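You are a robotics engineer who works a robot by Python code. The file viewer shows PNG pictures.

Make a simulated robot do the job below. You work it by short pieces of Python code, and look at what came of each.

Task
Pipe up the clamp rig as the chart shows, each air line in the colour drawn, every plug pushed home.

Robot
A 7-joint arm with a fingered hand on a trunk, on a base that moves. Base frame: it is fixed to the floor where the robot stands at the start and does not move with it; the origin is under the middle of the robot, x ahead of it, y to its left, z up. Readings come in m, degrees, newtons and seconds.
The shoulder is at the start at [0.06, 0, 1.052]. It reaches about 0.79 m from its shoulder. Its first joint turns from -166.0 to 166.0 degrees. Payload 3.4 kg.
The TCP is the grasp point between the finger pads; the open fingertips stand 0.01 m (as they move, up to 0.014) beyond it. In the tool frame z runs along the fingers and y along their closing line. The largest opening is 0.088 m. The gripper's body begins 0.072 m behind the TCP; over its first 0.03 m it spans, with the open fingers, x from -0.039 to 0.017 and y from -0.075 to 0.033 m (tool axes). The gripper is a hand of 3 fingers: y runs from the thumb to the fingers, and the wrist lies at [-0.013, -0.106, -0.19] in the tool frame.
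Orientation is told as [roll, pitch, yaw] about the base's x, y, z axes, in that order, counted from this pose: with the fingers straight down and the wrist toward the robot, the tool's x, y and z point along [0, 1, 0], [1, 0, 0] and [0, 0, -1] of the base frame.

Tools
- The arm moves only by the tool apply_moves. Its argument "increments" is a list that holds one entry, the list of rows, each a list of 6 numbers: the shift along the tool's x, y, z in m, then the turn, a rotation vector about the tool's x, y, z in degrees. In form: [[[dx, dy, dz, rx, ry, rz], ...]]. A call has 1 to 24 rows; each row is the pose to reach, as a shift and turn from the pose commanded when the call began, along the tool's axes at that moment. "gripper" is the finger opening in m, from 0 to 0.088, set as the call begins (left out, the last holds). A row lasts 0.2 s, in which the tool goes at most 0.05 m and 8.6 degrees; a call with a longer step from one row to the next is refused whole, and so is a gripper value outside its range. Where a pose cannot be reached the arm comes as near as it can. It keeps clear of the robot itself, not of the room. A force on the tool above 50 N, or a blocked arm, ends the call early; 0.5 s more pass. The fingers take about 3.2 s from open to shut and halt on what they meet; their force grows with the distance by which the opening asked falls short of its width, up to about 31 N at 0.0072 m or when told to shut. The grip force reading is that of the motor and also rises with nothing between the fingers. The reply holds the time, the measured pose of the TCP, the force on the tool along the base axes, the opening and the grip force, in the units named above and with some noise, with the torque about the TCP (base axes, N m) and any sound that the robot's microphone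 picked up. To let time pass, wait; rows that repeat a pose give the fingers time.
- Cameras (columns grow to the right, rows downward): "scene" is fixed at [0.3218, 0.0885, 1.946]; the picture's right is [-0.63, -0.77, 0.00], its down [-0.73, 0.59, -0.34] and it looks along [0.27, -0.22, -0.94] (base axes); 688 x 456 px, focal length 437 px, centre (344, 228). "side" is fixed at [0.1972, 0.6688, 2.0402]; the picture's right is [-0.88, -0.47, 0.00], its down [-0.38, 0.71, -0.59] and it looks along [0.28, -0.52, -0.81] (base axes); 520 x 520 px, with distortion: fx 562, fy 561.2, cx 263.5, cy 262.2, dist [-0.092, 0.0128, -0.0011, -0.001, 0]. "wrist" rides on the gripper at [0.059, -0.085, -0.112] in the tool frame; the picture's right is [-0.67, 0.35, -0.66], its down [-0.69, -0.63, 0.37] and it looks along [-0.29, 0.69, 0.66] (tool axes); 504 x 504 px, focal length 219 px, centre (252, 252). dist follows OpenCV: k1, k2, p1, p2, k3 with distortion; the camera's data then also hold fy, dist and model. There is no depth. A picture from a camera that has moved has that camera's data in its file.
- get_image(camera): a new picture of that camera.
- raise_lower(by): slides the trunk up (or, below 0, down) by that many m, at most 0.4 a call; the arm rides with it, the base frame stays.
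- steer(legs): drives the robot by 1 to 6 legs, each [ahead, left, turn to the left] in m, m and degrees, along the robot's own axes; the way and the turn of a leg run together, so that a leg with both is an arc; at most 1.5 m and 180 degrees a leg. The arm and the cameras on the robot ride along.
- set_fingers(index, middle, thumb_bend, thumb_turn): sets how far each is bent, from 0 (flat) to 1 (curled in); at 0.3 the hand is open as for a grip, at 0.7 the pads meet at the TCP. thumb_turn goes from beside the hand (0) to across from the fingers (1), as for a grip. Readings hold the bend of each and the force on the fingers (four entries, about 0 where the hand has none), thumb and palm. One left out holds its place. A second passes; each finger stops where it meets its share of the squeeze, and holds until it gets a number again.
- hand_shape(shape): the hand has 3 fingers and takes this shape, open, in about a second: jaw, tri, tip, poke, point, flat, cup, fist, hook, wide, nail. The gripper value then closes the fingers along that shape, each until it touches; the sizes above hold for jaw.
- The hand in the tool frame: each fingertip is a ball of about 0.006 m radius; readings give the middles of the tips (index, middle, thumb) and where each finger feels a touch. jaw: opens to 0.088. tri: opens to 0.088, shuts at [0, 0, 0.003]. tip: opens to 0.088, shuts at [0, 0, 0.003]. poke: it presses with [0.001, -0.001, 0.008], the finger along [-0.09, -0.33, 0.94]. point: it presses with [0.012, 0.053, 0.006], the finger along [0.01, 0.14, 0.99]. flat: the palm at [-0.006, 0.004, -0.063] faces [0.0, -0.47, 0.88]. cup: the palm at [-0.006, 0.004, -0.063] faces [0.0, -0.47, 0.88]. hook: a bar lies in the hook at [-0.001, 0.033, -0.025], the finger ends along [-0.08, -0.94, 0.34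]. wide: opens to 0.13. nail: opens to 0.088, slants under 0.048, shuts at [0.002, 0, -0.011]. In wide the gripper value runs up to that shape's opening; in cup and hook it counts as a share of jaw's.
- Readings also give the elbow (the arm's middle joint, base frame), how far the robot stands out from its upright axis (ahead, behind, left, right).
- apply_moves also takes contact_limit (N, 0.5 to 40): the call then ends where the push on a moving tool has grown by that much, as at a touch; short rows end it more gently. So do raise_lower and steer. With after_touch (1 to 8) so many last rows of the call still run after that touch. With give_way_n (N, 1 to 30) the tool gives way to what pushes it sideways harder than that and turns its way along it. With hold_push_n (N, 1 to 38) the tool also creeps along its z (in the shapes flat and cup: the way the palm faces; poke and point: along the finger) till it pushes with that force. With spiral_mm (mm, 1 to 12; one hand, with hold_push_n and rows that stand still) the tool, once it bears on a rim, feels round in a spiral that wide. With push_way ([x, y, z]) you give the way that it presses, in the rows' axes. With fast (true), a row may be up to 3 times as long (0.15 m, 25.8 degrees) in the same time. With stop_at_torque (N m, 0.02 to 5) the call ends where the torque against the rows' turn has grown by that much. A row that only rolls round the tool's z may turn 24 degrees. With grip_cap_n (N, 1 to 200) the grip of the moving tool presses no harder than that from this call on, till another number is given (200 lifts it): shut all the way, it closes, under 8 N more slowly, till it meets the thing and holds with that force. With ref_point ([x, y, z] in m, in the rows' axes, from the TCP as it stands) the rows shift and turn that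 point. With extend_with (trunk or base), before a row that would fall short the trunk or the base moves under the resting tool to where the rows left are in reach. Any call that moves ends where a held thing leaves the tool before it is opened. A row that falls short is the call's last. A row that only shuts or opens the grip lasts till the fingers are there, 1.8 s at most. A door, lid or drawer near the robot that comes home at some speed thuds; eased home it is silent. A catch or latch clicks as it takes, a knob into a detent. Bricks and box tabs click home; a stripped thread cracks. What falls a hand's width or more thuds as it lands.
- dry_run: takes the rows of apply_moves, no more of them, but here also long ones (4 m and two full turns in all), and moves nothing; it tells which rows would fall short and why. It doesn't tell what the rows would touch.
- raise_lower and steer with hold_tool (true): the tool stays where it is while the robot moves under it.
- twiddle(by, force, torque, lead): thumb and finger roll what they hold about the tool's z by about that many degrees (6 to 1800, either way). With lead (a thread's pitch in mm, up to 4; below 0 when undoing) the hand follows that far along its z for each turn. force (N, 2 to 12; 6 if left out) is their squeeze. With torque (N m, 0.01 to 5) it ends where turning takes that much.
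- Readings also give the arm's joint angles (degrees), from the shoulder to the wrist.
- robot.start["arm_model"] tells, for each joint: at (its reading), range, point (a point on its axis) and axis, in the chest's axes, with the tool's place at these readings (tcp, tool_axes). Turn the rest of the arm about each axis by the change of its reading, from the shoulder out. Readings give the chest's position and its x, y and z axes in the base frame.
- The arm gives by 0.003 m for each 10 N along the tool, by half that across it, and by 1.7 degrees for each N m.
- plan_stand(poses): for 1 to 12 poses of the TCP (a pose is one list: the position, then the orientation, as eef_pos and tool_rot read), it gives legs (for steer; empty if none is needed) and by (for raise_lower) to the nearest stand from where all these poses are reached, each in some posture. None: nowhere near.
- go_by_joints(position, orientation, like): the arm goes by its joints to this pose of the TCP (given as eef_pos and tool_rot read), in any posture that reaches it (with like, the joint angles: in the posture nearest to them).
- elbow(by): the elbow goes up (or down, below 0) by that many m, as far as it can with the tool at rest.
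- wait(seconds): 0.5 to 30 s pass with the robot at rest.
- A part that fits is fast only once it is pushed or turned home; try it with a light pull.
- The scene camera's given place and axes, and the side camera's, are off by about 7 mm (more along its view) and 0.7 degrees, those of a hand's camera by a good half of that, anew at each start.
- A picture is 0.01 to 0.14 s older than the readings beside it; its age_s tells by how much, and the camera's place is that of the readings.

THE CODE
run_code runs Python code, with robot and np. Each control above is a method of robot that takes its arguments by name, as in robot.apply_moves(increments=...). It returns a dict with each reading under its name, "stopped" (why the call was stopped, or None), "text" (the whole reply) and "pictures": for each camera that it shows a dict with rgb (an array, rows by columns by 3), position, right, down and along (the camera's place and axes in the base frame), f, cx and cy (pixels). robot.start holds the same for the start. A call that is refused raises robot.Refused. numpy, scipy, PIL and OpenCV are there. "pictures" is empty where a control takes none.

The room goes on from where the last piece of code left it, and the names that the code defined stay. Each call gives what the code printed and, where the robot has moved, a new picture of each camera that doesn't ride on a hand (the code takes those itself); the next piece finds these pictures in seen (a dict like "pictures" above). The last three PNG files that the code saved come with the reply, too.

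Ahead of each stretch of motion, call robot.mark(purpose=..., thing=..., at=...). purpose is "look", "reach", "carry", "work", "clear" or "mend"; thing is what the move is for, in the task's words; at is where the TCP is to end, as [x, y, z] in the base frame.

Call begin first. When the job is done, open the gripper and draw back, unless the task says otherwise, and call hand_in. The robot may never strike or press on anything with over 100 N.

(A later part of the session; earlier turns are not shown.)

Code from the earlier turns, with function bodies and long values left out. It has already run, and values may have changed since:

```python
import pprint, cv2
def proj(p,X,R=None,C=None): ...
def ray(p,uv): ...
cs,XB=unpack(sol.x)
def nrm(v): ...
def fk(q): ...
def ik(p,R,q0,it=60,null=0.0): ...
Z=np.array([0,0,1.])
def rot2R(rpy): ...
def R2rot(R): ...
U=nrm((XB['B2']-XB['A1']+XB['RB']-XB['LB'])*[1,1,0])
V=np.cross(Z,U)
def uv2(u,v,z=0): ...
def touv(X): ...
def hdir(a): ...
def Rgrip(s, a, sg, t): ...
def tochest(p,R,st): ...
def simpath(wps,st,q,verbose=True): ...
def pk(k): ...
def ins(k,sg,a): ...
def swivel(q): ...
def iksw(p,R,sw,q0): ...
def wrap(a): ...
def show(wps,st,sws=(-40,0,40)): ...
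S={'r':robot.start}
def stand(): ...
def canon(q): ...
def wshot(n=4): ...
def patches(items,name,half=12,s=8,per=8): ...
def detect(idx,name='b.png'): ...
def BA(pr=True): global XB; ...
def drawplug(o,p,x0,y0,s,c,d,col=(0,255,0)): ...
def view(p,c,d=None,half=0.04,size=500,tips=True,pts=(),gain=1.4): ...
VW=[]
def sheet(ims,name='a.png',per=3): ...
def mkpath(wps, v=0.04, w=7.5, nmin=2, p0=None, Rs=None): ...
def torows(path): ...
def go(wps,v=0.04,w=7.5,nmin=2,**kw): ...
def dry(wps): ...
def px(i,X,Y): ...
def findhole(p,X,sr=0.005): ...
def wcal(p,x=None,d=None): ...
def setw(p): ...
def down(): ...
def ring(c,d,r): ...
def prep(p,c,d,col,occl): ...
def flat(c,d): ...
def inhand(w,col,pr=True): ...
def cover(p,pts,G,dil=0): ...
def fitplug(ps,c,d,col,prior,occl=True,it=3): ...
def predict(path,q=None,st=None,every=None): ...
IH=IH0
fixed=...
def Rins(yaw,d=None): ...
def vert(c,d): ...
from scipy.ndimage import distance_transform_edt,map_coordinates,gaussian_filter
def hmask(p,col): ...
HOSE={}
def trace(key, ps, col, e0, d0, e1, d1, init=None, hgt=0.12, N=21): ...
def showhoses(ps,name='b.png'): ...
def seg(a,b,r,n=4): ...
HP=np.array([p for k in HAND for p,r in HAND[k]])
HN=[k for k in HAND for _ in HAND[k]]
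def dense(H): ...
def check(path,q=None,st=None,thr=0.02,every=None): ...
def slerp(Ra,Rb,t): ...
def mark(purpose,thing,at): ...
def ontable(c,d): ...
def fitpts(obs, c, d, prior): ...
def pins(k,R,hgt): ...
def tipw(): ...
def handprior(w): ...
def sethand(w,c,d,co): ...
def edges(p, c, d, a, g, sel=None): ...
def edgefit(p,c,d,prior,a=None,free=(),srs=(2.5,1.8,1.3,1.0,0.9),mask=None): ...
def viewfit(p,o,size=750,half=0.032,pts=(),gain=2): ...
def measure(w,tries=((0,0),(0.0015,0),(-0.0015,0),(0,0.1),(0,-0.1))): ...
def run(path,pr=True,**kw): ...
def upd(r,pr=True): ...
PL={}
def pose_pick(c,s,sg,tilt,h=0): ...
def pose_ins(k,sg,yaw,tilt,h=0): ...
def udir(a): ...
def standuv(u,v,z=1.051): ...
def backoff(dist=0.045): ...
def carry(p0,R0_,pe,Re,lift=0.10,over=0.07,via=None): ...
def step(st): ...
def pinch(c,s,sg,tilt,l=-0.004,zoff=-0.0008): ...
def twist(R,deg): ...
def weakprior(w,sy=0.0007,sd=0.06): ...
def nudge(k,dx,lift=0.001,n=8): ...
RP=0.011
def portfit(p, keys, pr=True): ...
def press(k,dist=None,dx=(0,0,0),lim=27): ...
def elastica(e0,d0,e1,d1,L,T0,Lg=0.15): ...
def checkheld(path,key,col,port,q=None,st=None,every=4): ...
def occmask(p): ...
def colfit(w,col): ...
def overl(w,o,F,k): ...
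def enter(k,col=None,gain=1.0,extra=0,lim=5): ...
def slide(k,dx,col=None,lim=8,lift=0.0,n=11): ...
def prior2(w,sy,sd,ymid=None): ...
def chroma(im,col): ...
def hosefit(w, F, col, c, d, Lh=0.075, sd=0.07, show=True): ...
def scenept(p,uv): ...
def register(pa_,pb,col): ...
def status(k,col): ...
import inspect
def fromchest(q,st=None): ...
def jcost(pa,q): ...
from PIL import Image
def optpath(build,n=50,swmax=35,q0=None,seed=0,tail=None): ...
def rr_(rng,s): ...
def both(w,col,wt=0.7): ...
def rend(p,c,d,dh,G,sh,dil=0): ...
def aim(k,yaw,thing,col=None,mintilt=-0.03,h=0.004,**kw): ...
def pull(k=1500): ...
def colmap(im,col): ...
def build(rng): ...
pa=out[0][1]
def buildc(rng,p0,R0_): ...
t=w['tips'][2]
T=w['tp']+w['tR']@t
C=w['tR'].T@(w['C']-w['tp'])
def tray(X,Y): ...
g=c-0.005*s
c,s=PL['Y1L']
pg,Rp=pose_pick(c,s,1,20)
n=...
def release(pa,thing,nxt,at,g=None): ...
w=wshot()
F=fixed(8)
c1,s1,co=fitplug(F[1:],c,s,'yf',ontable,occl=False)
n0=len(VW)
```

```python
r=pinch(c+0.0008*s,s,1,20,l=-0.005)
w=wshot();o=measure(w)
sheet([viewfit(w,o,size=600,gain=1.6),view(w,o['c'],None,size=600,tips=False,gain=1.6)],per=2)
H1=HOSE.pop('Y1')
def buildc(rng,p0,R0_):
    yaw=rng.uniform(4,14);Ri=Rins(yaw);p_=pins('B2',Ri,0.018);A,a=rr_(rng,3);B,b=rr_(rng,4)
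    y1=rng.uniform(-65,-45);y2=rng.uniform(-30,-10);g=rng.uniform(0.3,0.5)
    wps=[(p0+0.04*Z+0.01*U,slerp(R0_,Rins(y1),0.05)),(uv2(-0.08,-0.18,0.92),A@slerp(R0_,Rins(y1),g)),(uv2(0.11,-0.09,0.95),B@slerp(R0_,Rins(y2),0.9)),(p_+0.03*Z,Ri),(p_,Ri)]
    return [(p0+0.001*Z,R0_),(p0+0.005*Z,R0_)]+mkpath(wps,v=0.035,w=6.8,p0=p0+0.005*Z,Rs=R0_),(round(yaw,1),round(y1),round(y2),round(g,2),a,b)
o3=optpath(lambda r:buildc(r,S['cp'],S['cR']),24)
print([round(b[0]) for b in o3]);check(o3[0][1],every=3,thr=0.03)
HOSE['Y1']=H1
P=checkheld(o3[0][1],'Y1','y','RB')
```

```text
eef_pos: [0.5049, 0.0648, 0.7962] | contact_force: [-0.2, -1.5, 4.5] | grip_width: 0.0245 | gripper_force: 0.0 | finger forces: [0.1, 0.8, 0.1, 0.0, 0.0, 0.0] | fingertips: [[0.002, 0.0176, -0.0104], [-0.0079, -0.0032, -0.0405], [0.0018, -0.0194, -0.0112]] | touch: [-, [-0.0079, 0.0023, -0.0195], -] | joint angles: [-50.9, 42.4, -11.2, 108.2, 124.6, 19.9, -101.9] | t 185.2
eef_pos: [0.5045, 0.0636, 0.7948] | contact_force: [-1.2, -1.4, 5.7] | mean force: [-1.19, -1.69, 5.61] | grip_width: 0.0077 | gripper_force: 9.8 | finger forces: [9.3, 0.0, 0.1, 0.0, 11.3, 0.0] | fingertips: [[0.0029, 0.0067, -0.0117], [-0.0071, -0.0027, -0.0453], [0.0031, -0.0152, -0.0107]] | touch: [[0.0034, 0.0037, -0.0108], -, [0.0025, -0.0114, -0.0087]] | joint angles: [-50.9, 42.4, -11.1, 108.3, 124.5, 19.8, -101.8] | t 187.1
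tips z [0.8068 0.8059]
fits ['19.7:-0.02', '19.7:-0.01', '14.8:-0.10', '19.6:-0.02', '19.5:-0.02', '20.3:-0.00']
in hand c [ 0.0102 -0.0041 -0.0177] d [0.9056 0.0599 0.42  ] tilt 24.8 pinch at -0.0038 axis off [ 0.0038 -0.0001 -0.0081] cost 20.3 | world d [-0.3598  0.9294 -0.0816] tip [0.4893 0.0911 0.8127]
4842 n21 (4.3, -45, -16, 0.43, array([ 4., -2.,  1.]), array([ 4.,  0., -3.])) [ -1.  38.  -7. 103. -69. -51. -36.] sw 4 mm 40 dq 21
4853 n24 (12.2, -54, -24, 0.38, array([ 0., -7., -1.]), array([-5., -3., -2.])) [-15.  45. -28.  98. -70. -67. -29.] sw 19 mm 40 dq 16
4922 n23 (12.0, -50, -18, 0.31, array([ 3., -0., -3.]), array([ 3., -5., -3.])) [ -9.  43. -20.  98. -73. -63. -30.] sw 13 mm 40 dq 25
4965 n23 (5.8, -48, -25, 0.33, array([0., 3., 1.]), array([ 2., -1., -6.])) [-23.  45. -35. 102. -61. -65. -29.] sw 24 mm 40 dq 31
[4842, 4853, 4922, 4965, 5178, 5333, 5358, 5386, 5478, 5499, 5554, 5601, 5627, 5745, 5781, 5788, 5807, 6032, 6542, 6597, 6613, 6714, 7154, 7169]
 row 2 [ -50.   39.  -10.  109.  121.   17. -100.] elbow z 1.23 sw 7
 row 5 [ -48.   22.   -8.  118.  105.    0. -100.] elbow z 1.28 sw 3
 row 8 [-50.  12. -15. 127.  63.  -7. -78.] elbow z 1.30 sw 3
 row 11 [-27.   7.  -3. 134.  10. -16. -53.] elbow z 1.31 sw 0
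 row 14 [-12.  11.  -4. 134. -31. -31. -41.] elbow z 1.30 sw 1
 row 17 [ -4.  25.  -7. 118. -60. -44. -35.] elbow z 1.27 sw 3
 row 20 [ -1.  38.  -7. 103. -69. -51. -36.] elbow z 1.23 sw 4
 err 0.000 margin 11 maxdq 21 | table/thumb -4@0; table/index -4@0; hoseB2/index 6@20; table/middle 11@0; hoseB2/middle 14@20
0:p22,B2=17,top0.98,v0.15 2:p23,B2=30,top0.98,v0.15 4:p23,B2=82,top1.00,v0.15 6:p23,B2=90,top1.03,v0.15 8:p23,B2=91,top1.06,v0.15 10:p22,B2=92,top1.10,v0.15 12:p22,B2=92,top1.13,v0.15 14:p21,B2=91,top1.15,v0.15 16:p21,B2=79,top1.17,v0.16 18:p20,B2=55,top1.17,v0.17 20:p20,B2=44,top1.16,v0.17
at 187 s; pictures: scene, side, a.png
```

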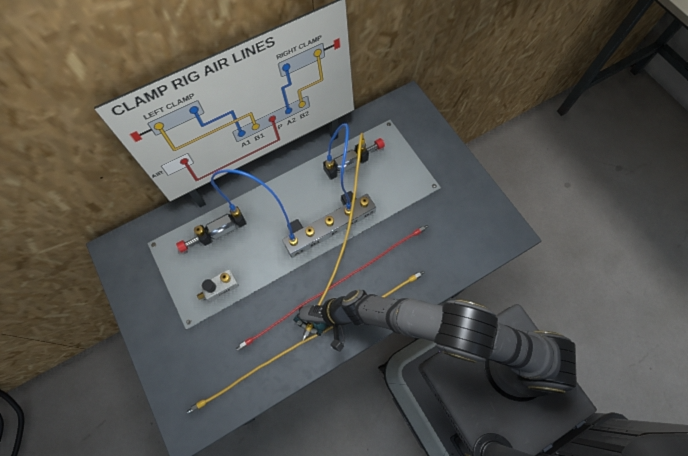

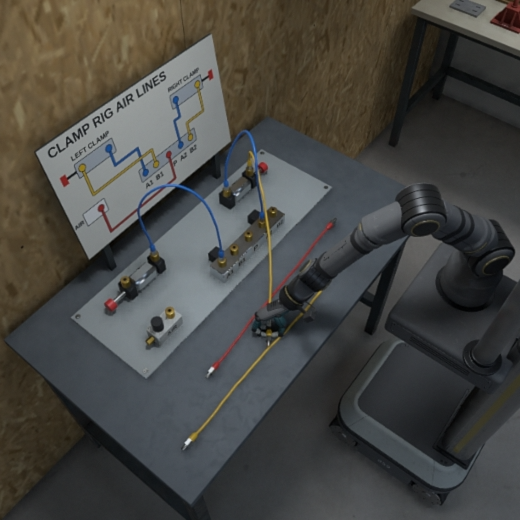

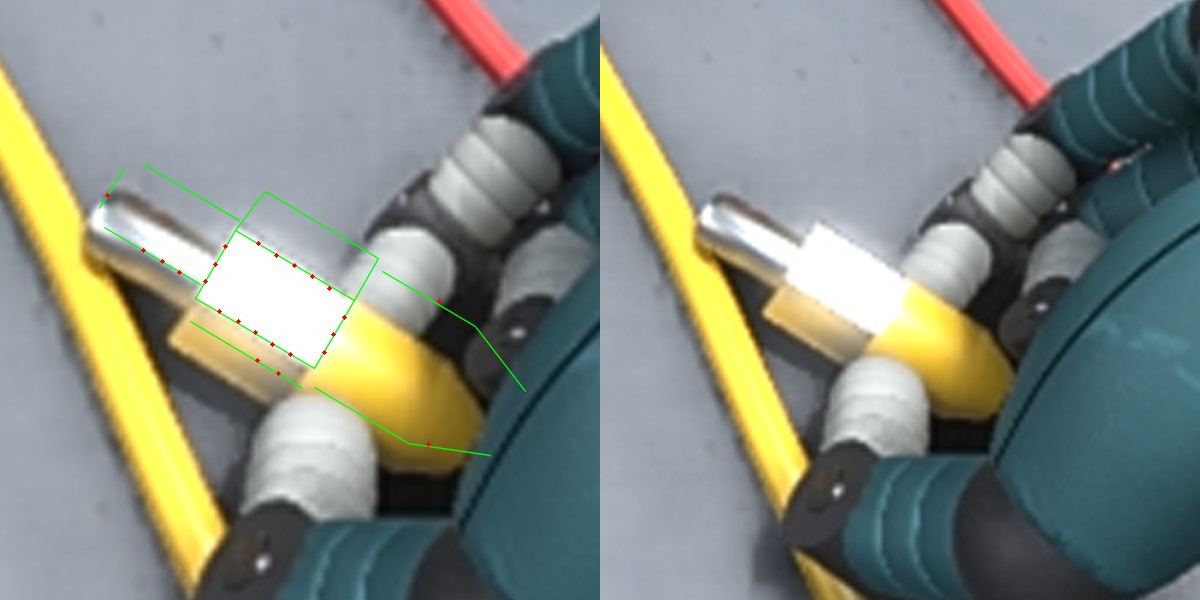

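```python
def measure2(w,offs=((0,0),(0.002,0),(-0.002,0),(0,0.12),(0,-0.12)),l=None):
    t=w['tips'];mid=(t[0]+t[2])/2;d0=IH['d'].copy();l=(IH['c']-mid)@d0 if l is None else l
    c=w['tp']+w['tR']@(mid+l*d0+[0,0,-0.001]);d=w['tR']@d0;n=nrm(np.cross(d,c-w['C']));om=occmask(w)
    os_=[edgefit(w,c+a*n,nrm(d+b*n),weakprior(w),mask=om) for a,b in offs]
    print(['%.1f'%o['score'] for o in os_]);o=max(os_,key=lambda o:o['score']);sethand(w,o['c'],o['d'],o['score']);o2=measure(w)
    if o2['score']<o['score']: sethand(w,o['c'],o['d'],o['score']);return o
    return o2
IH['d']=Rp.T@s
o=measure2(w,l=0.004)
sheet([viewfit(w,o,size=600,gain=1.2),view(w,o['c'],None,size=600,tips=True,gain=1.2)],per=2)
H1=HOSE.pop('Y1')
o3=optpath(lambda r:buildc(r,S['cp'],S['cR']),24)
print([round(b[0]) for b in o3]);check(o3[0][1],every=3,thr=0.03)
HOSE['Y1']=H1
P=checkheld(o3[0][1],'Y1','y','RB')
```

```text
['27.5', '17.5', '33.6', '14.6', '33.8']
in hand c [ 0.0094 -0.0054 -0.0131] d [ 0.9527 -0.0046  0.3038] tilt 17.7 pinch at -0.0055 axis off [ 0.0011 -0.0011 -0.0036] cost 33.8 | world d [-0.42    0.9065  0.0438] tip [0.4861 0.0906 0.8116]
fits ['33.6:-0.13', '33.7:-0.13', '33.7:-0.13', '33.7:-0.13', '31.3:-0.10', '33.7:-0.13']
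in hand c [ 0.0093 -0.0053 -0.0131] d [ 0.9533 -0.0063  0.3019] tilt 17.6 pinch at -0.0055 axis off [ 0.0011 -0.001  -0.0035] cost 33.7 | world d [-0.4215  0.9057  0.0458] tip [0.4861 0.0906 0.8116]
in hand c [ 0.0094 -0.0054 -0.0131] d [ 0.9527 -0.0046  0.3038] tilt 17.7 pinch at -0.0055 axis off [ 0.0011 -0.0011 -0.0036] cost 33.8 | world d [-0.42    0.9065  0.0438] tip [0.4861 0.0906 0.8116]
4422 n22 (4.1, -49, -20, 0.35, array([ 5., -1., -2.]), array([1., 4., 1.])) [ -5.  40. -12. 107. -56. -61. -46.] sw 8 mm 40 dq 17
4701 n24 (10.5, -57, -21, 0.4, array([ 0., -3., -2.]), array([-0., -6.,  1.])) [ -2.  42. -11. 103. -65. -64. -43.] sw 8 mm 40 dq 14
4726 n23 (8.0, -64, -29, 0.47, array([ 7., -2.,  2.]), array([-1.,  2., -0.])) [ -3.  41. -11. 105. -62. -63. -44.] sw 7 mm 40 dq 17
4781 n22 (6.0, -64, -15, 0.32, array([-2., -5.,  2.]), array([ 3., -2.,  1.])) [  5.  40.  -0. 106. -62. -57. -48.] sw 0 mm 40 dq 18
[4422, 4701, 4726, 4781, 4959, 4961, 5047, 5131, 5175, 5182, 5294, 5308, 5439, 5444, 5482, 5561, 5562, 5655, 5815, 5905, 5922, 5928, 132338, 188533]
 row 2 [ -50.   39.  -11.  109.  121.   17. -100.] elbow z 1.23 sw 7
 row 5 [-44.  21.  -4. 119. 107.  -2. -99.] elbow z 1.28 sw 1
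 row 8 [-48.  11. -13. 127.  71.  -8. -83.] elbow z 1.30 sw 3
 row 11 [-34.   7.  -7. 134.  26. -17. -63.] elbow z 1.30 sw 1
 row 14 [-22.   9.  -8. 137. -11. -30. -52.] elbow z 1.30 sw 1
 row 17 [-12.  20. -11. 128. -40. -46. -48.] elbow z 1.28 sw 4
 row 20 [ -6.  38. -12. 108. -57. -60. -45.] elbow z 1.23 sw 8
 row 21 [ -5.  40. -12. 107. -56. -61. -46.] elbow z 1.23 sw 8
 err 0.000 margin 10 maxdq 17 | table/thumb -4@0; table/index -4@0; hoseB2/index 8@21; table/middle 11@0; hoseB2/middle 20@21
1:p31,B2=6,top0.97,v0.15 3:p31,B2=52,top0.98,v0.15 5:p32,B2=91,top1.00,v0.15 7:p32,B2=95,top1.03,v0.15 9:p31,B2=95,top1.06,v0.15 11:p30,B2=94,top1.11,v0.15 13:p30,B2=91,top1.14,v0.15 15:p30,B2=87,top1.16,v0.16 17:p29,B2=72,top1.17,v0.17 19:p29,B2=48,top1.17,v0.17 21:p29,B2=43,top1.16,v0.17
at 187 s; pictures: a.png
```

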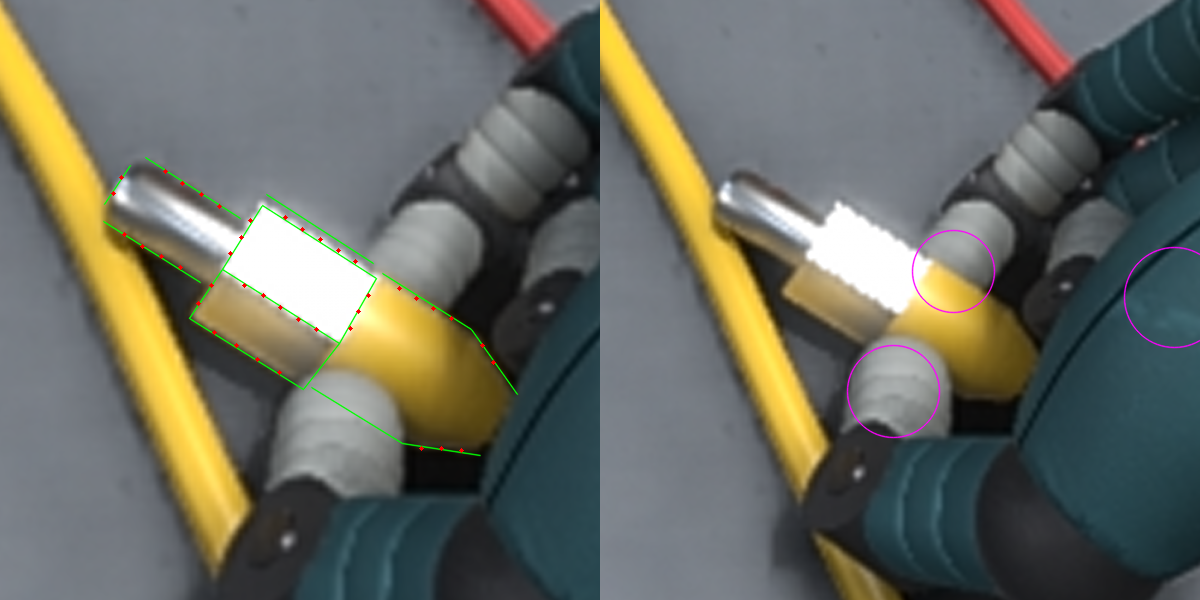

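```python
pa=o3[1][1];yaw=10.5
H1=HOSE.pop('Y1');check(pa,every=3,thr=0.03)
t_=robot.dry_run(increments=[torows(pa)])['text'];print(t_)
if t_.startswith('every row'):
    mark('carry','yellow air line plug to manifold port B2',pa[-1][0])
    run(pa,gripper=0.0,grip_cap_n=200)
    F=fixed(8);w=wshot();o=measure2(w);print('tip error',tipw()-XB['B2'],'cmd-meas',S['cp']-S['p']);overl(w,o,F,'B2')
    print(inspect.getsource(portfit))
```

```text
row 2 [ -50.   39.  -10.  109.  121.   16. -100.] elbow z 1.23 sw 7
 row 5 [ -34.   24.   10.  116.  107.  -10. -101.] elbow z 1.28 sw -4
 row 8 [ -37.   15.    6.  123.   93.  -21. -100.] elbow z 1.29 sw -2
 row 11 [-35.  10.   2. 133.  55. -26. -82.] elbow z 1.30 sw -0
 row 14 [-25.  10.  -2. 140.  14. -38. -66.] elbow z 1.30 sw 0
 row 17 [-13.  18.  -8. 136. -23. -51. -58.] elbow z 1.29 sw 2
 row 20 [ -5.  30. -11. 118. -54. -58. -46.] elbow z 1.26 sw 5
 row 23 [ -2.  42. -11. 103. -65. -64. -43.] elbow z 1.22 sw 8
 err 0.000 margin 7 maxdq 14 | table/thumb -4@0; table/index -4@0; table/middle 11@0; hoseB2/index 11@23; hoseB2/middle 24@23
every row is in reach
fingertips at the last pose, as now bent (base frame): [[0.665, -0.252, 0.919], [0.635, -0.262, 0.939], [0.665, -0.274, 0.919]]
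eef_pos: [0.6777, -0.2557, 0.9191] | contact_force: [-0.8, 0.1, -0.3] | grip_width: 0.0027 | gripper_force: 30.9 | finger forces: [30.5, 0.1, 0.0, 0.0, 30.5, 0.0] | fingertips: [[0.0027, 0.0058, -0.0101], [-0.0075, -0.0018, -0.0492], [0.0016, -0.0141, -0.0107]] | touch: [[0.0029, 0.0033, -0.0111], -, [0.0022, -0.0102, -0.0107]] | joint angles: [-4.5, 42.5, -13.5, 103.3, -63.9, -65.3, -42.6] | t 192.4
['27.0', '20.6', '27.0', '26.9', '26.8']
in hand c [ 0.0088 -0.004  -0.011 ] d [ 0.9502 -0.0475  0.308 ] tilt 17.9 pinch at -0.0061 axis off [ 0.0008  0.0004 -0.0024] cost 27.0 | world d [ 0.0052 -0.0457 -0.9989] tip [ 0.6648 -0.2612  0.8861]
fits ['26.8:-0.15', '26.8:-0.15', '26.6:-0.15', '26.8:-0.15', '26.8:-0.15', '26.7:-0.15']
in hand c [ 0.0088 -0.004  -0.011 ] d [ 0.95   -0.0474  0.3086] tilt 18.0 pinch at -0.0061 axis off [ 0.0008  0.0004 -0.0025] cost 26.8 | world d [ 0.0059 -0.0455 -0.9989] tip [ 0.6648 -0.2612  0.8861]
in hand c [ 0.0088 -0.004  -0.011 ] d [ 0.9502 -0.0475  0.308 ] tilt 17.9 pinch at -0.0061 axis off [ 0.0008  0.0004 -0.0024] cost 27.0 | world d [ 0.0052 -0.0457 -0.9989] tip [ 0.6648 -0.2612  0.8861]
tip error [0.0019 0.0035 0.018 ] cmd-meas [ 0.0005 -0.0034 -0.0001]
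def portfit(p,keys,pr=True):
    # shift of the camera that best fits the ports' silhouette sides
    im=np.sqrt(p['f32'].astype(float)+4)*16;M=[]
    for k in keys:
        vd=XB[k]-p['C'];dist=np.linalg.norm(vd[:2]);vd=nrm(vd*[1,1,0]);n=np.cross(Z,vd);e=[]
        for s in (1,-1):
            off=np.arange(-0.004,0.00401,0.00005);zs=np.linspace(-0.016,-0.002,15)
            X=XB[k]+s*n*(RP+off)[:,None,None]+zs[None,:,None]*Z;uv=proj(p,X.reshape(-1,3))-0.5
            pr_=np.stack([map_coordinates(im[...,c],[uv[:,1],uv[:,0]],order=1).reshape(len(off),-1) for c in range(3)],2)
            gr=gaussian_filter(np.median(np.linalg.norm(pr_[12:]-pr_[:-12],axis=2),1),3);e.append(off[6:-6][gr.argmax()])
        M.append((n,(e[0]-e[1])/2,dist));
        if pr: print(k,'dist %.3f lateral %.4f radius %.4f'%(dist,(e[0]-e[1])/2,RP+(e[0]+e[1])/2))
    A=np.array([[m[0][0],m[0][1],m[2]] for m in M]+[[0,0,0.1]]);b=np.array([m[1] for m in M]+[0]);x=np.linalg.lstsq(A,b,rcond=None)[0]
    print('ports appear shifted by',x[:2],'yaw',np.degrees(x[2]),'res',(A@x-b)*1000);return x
at 193 s; pictures: scene, side, a.png
```

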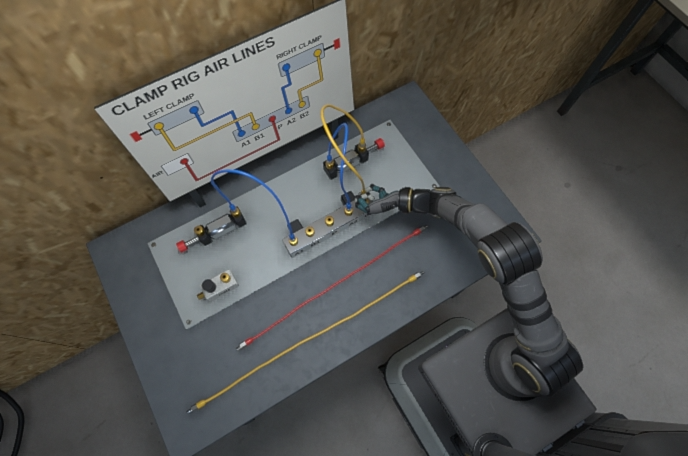

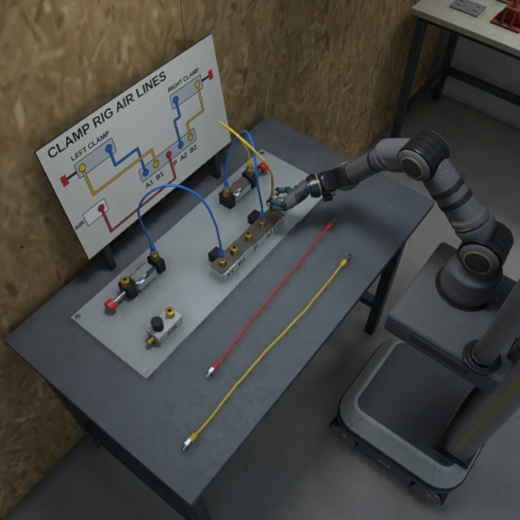

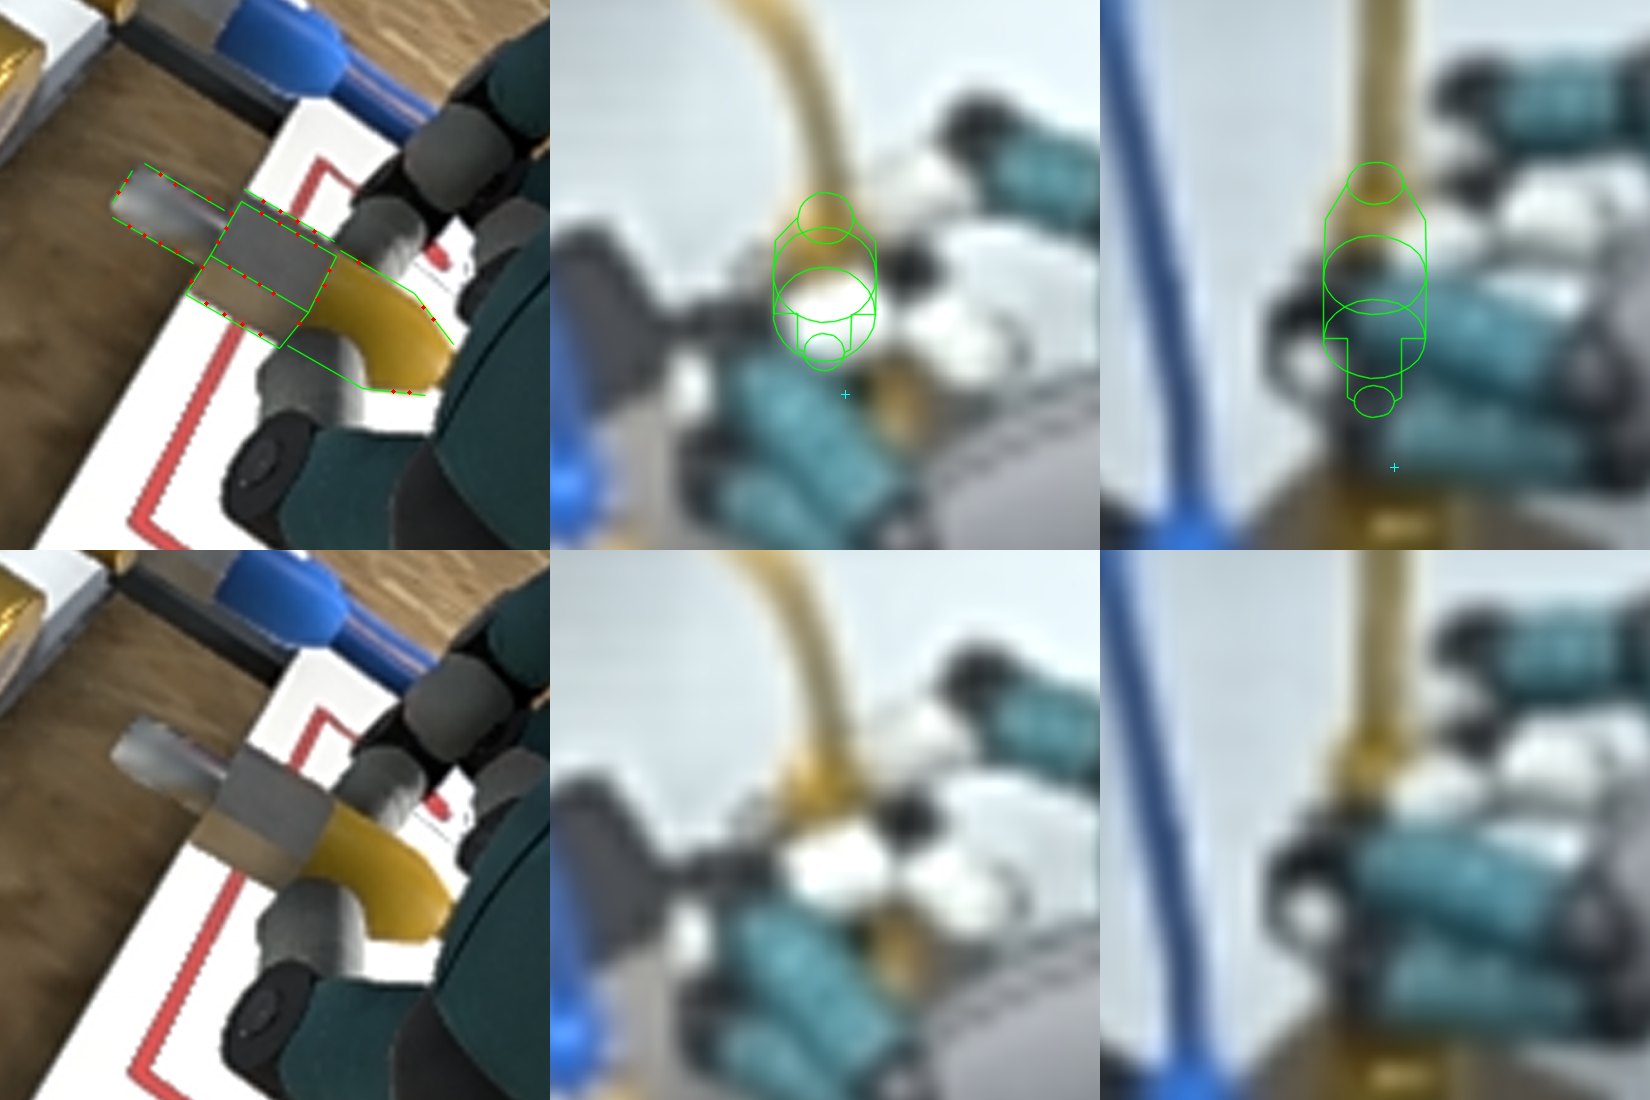

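```python
portfit(w,['B2','A2','P','B1'])
w0=w
w,o,F=aim('B2',yaw,'yellow air line plug into manifold port B2')
x=portfit(w,['B2','A2','P','B1'])
def drawports(p,ks,c,half=0.07,size=820,gain=1.6):
    im=view(p,c,None,half=half,size=size,tips=False,gain=gain);_,x0,y0,s_=VW[-1]
    for k in ks:
        for dz in (0,-0.018):
            q=((proj(p,ring(XB[k]+dz*Z,Z,RP))-[x0,y0])*s_).astype(np.int32);cv2.polylines(im,[q],True,(0,255,255),1,cv2.LINE_AA)
    return im
sheet([viewfit(w,o,size=820,half=0.04,pts=[XB['B2']],gain=1.5),drawports(w,['B2','A2','P','B1','A1'],XB['B2'])],per=2)
```

```text
B2 dist 0.139 lateral 0.0004 radius 0.0113
A2 dist 0.178 lateral 0.0005 radius 0.0113
P dist 0.231 lateral -0.0003 radius 0.0122
B1 dist 0.287 lateral -0.0002 radius 0.0099
ports appear shifted by [0.0009 0.0014] yaw -0.02414781948094592 res [ 0.1229 -0.3068  0.2151 -0.0274 -0.0421]
 row 2 [ -3.  49. -12. 101. -61. -68. -46.] elbow z 1.20 sw 10
 err 0.000 margin 44 maxdq 3 | pB2/thumb 7@2; pA2/index 11@2; pB2/index 11@2; hoseB2/index 11@0
eef_pos: [0.6748, -0.2594, 0.9061] | contact_force: [0.6, 0.1, -0.7] | grip_width: 0.0027 | gripper_force: 30.6 | finger forces: [30.5, 0.0, 0.0, 0.0, 30.5, 0.0] | fingertips: [[0.0027, 0.0058, -0.0101], [-0.0075, -0.0018, -0.0492], [0.0016, -0.0141, -0.0107]] | touch: [[0.003, 0.0031, -0.0113], -, [0.0019, -0.0111, -0.0096]] | joint angles: [-3.4, 44.8, -12.9, 103.0, -62.7, -66.9, -43.0] | t 194.2
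fits ['25.0:-0.11', '24.8:-0.11', '24.8:-0.11', '24.7:-0.11', '22.5:-0.07', '24.7:-0.11']
in hand c [ 0.0082 -0.0033 -0.0102] d [ 0.9408 -0.0173  0.3384] tilt 19.8 pinch at -0.0058 axis off [ 0.0006  0.001  -0.0017] cost 25.0 | world d [ 0.0293  0.016  -0.9994] tip [ 0.6634 -0.2621  0.8733]
tip error [0.0005 0.0025 0.0053] cmd-meas [ 0.0012 -0.0009 -0.0009]
B2 dist 0.143 lateral 0.0006 radius 0.0113
A2 dist 0.182 lateral -0.0001 radius 0.0122
P dist 0.235 lateral -0.0012 radius 0.0107
B1 dist 0.290 lateral -0.0019 radius 0.0117
ports appear shifted by [0.0041 0.0041] yaw -0.05297701041361113 res [ 0.1551 -0.2799 -0.0005  0.1315 -0.0925]
at 194 s; pictures: scene, side, a.png
```

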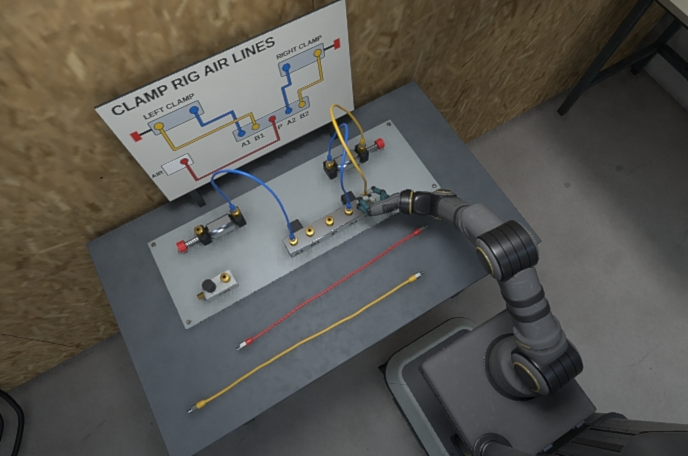

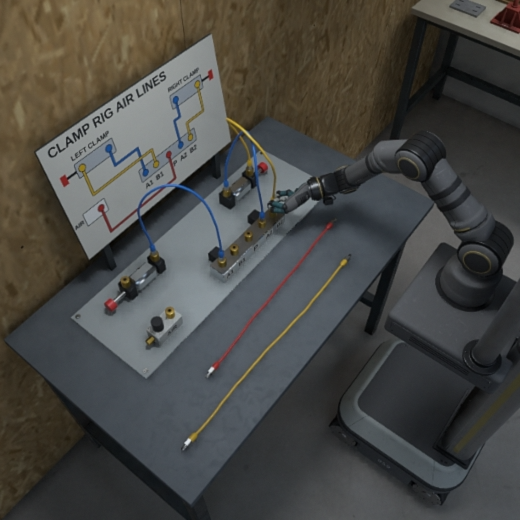

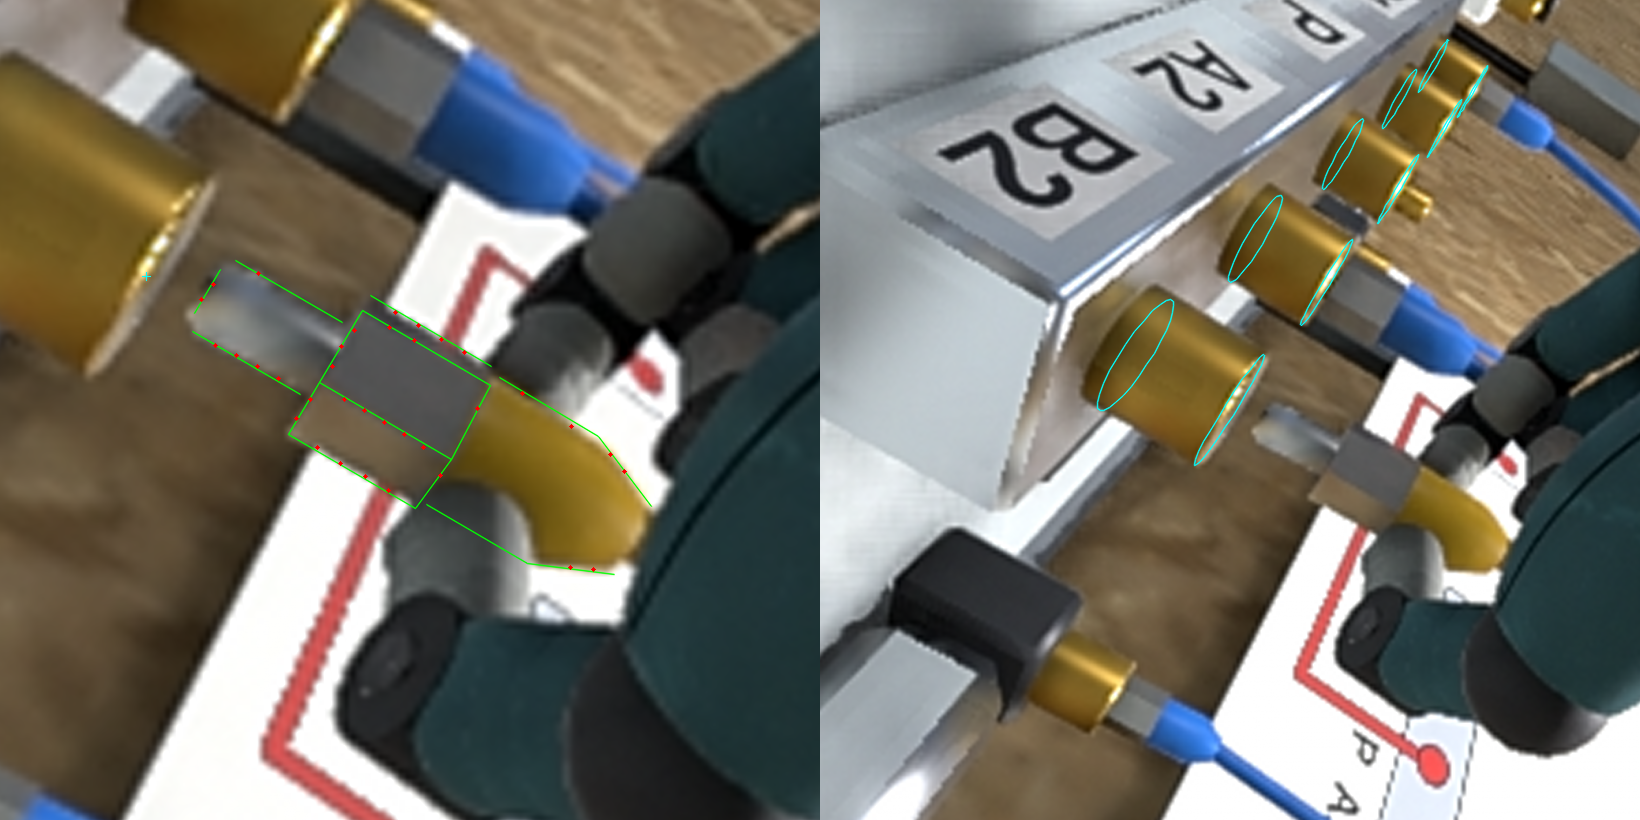

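```python
vd=nrm((XB['B2']-w['C'])*[1,1,0]);n=np.cross(Z,vd);e=tipw()-XB['B2'];print(vd,e@n,e@vd)
ex=-(e@n-0.0006)*n-0.0005*vd
p=S['cp'].copy()
run([(p+ex*min(1,i/2)-0.00125*i*Z,S['cR']) for i in range(1,11)],contact_limit=5)
print('rigid tip',tipw()-XB['B2'])
F=fixed(8);w=wshot();o=measure(w);print('tip error',tipw()-XB['B2'])
sheet([viewfit(w,o,size=700,half=0.04,pts=[XB['B2']],gain=1.5),view(w,XB['B2'],None,size=700,half=0.03,tips=False,gain=1.7)],per=2)
```

```text
[ 0.8038  0.5949 -0.    ] 0.0017028808560968433 0.0019198887751486135
eef_pos: [0.6754, -0.2601, 0.8945] | contact_force: [-0.6, -0.3, -1.4] | grip_width: 0.0027 | gripper_force: 31.1 | finger forces: [30.7, 0.0, 0.0, 0.1, 30.9, 0.0] | fingertips: [[0.0027, 0.0058, -0.0101], [-0.0075, -0.0018, -0.0492], [0.0016, -0.0141, -0.0107]] | touch: [[0.0032, 0.0033, -0.011], -, [0.0019, -0.0108, -0.0099]] | joint angles: [-4.4, 46.7, -14.2, 102.3, -61.6, -68.1, -43.5] | stopped in row 10: the force on the tool changed by as much as was asked; the commanded pose now lies on the row's line, as far along as the tool got | t 197.0
rigid tip [ 0.0011  0.0019 -0.0063]
fits ['20.1:-0.23', '19.9:-0.23', '20.0:-0.23', '20.1:-0.23', '20.0:-0.23', '20.0:-0.23']
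in hand c [ 0.0098 -0.0054 -0.0119] d [ 0.961  -0.1086  0.2544] tilt 14.7 pinch at -0.0071 axis off [ 0.0008 -0.0004 -0.0033] cost 20.1 | world d [-0.0581 -0.0742 -0.9955] tip [ 0.6594 -0.2674  0.8608]
tip error [-0.0034 -0.0028 -0.0072]
at 197 s; pictures: scene, side, a.png
```

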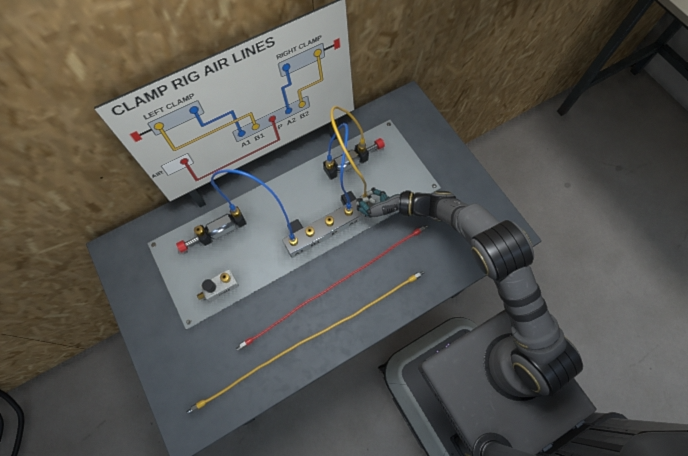

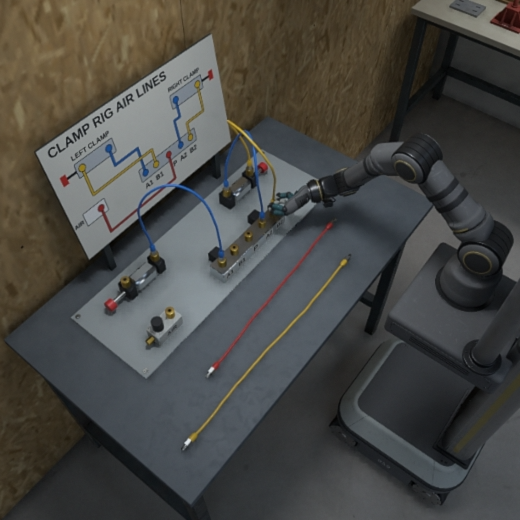

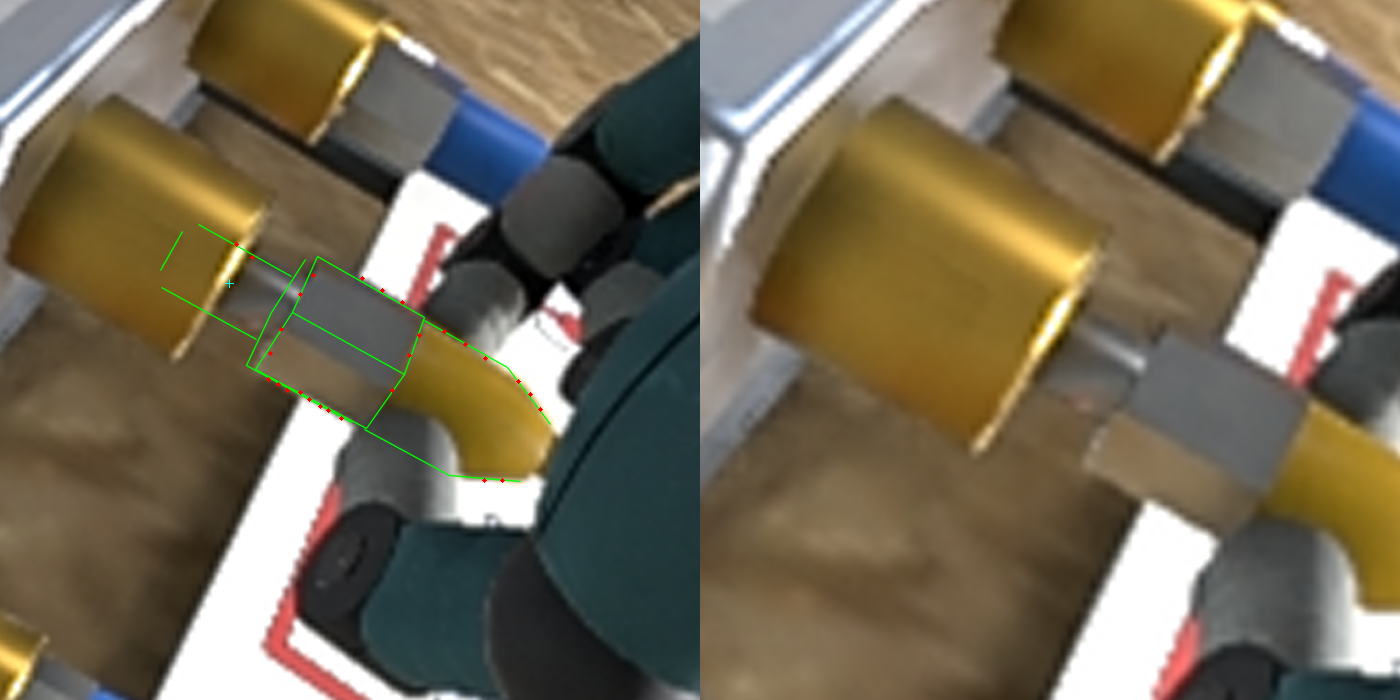

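```python
IH.update(c=np.array([0.0085,-0.0037,-0.0106]),d=nrm(np.array([0.945,-0.03,0.325])))
sn=press('B2',dist=0.021)
print('snap',sn)
if sn: r=pull(1800)
F=fixed(8);w=wshot()
sheet([view(w,XB['B2']+0.01*Z,None,size=700,half=0.04,tips=False,gain=1.7)],per=1)
```

```text
eef_pos: [0.675, -0.2607, 0.8829] | contact_force: [-0.3, -1.4, 16.1] | grip_width: 0.0022 | gripper_force: 30.7 | finger forces: [31.6, 0.0, 0.1, 0.0, 33.7, 0.0] | fingertips: [[0.003, 0.0064, -0.0095], [-0.0075, -0.0018, -0.0492], [-0.0021, -0.0127, -0.0122]] | touch: [[0.0026, 0.0047, -0.0102], -, [-0.0022, -0.009, -0.0124]] | joint angles: [-4.0, 49.3, -13.7, 101.1, -60.5, -68.9, -45.0] | t 199.6
snap False
at 200 s; pictures: scene, side, a.png
```

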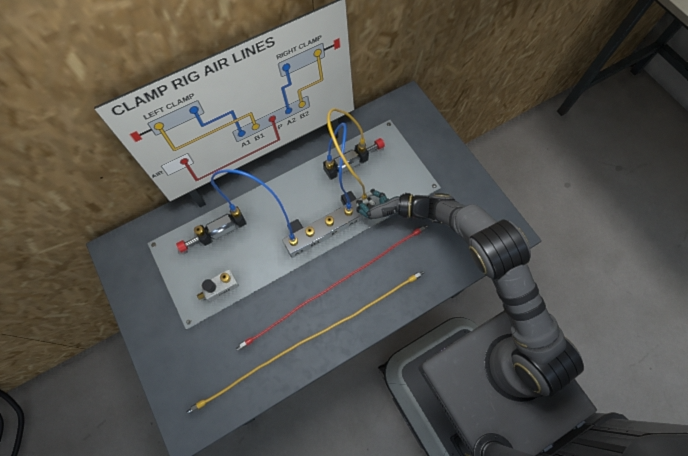

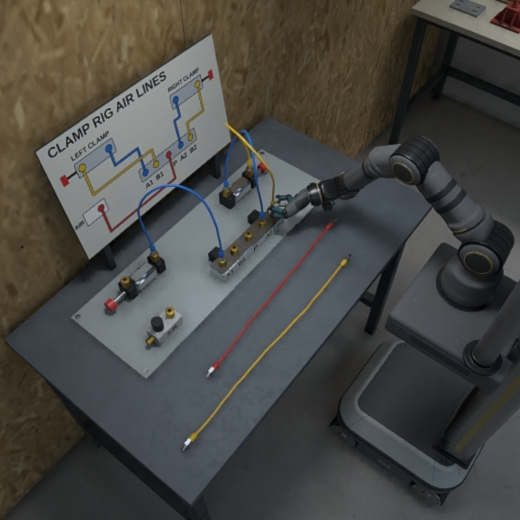

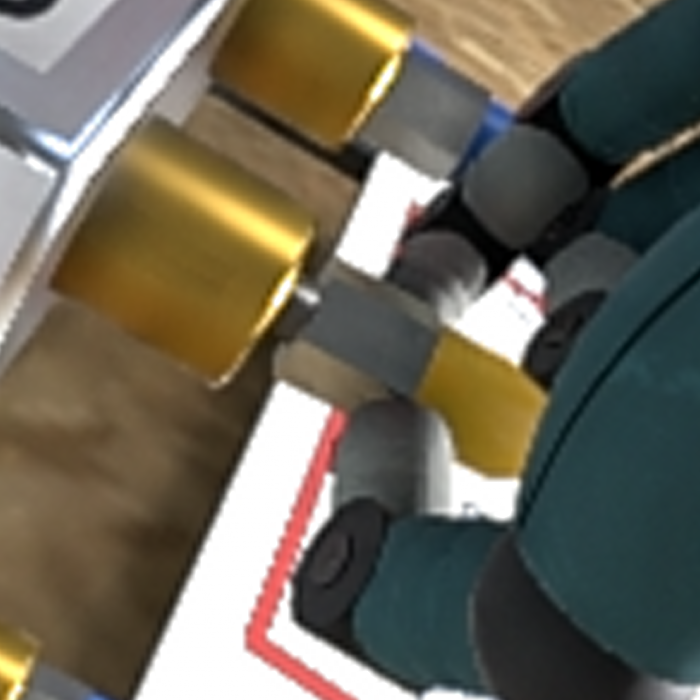

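```python
sn=press('B2',dist=0.008)
print('snap',sn)
if sn: r=pull(1700)
F=fixed(8);w=wshot()
sheet([view(w,XB['B2']+0.01*Z,None,size=700,half=0.04,tips=False,gain=1.7)],per=1)
```

```text
eef_pos: [0.6749, -0.2622, 0.8734] | contact_force: [-0.5, 1.5, 11.4] | grip_width: 0.0025 | gripper_force: 30.7 | finger forces: [34.1, 0.0, 0.1, 0.0, 32.8, 0.0] | fingertips: [[0.0035, 0.0073, -0.0086], [-0.0075, -0.0018, -0.0492], [-0.0009, -0.0121, -0.0113]] | touch: [[0.0032, 0.0041, -0.0104], -, [-0.0003, -0.0091, -0.0125]] | joint angles: [-3.6, 51.0, -13.4, 100.3, -60.2, -69.4, -45.8] | heard: snap | t 200.8
snap True
eef_pos: [0.6758, -0.2618, 0.8754] | contact_force: [0.0, 1.5, -7.3] | mean force: [-0.06, 0.38, -6.79] | grip_width: 0.0026 | gripper_force: 30.9 | finger forces: [33.3, 0.1, 0.0, 0.0, 32.8, 0.0] | fingertips: [[0.0034, 0.0059, -0.009], [-0.0075, -0.0018, -0.0492], [0.0012, -0.0128, -0.0118]] | touch: [[0.0027, 0.004, -0.0103], -, [0.0006, -0.0091, -0.0118]] | joint angles: [-3.7, 50.0, -13.5, 101.1, -60.5, -69.0, -45.6] | t 202.1
at 202 s; pictures: scene, side, a.png
```

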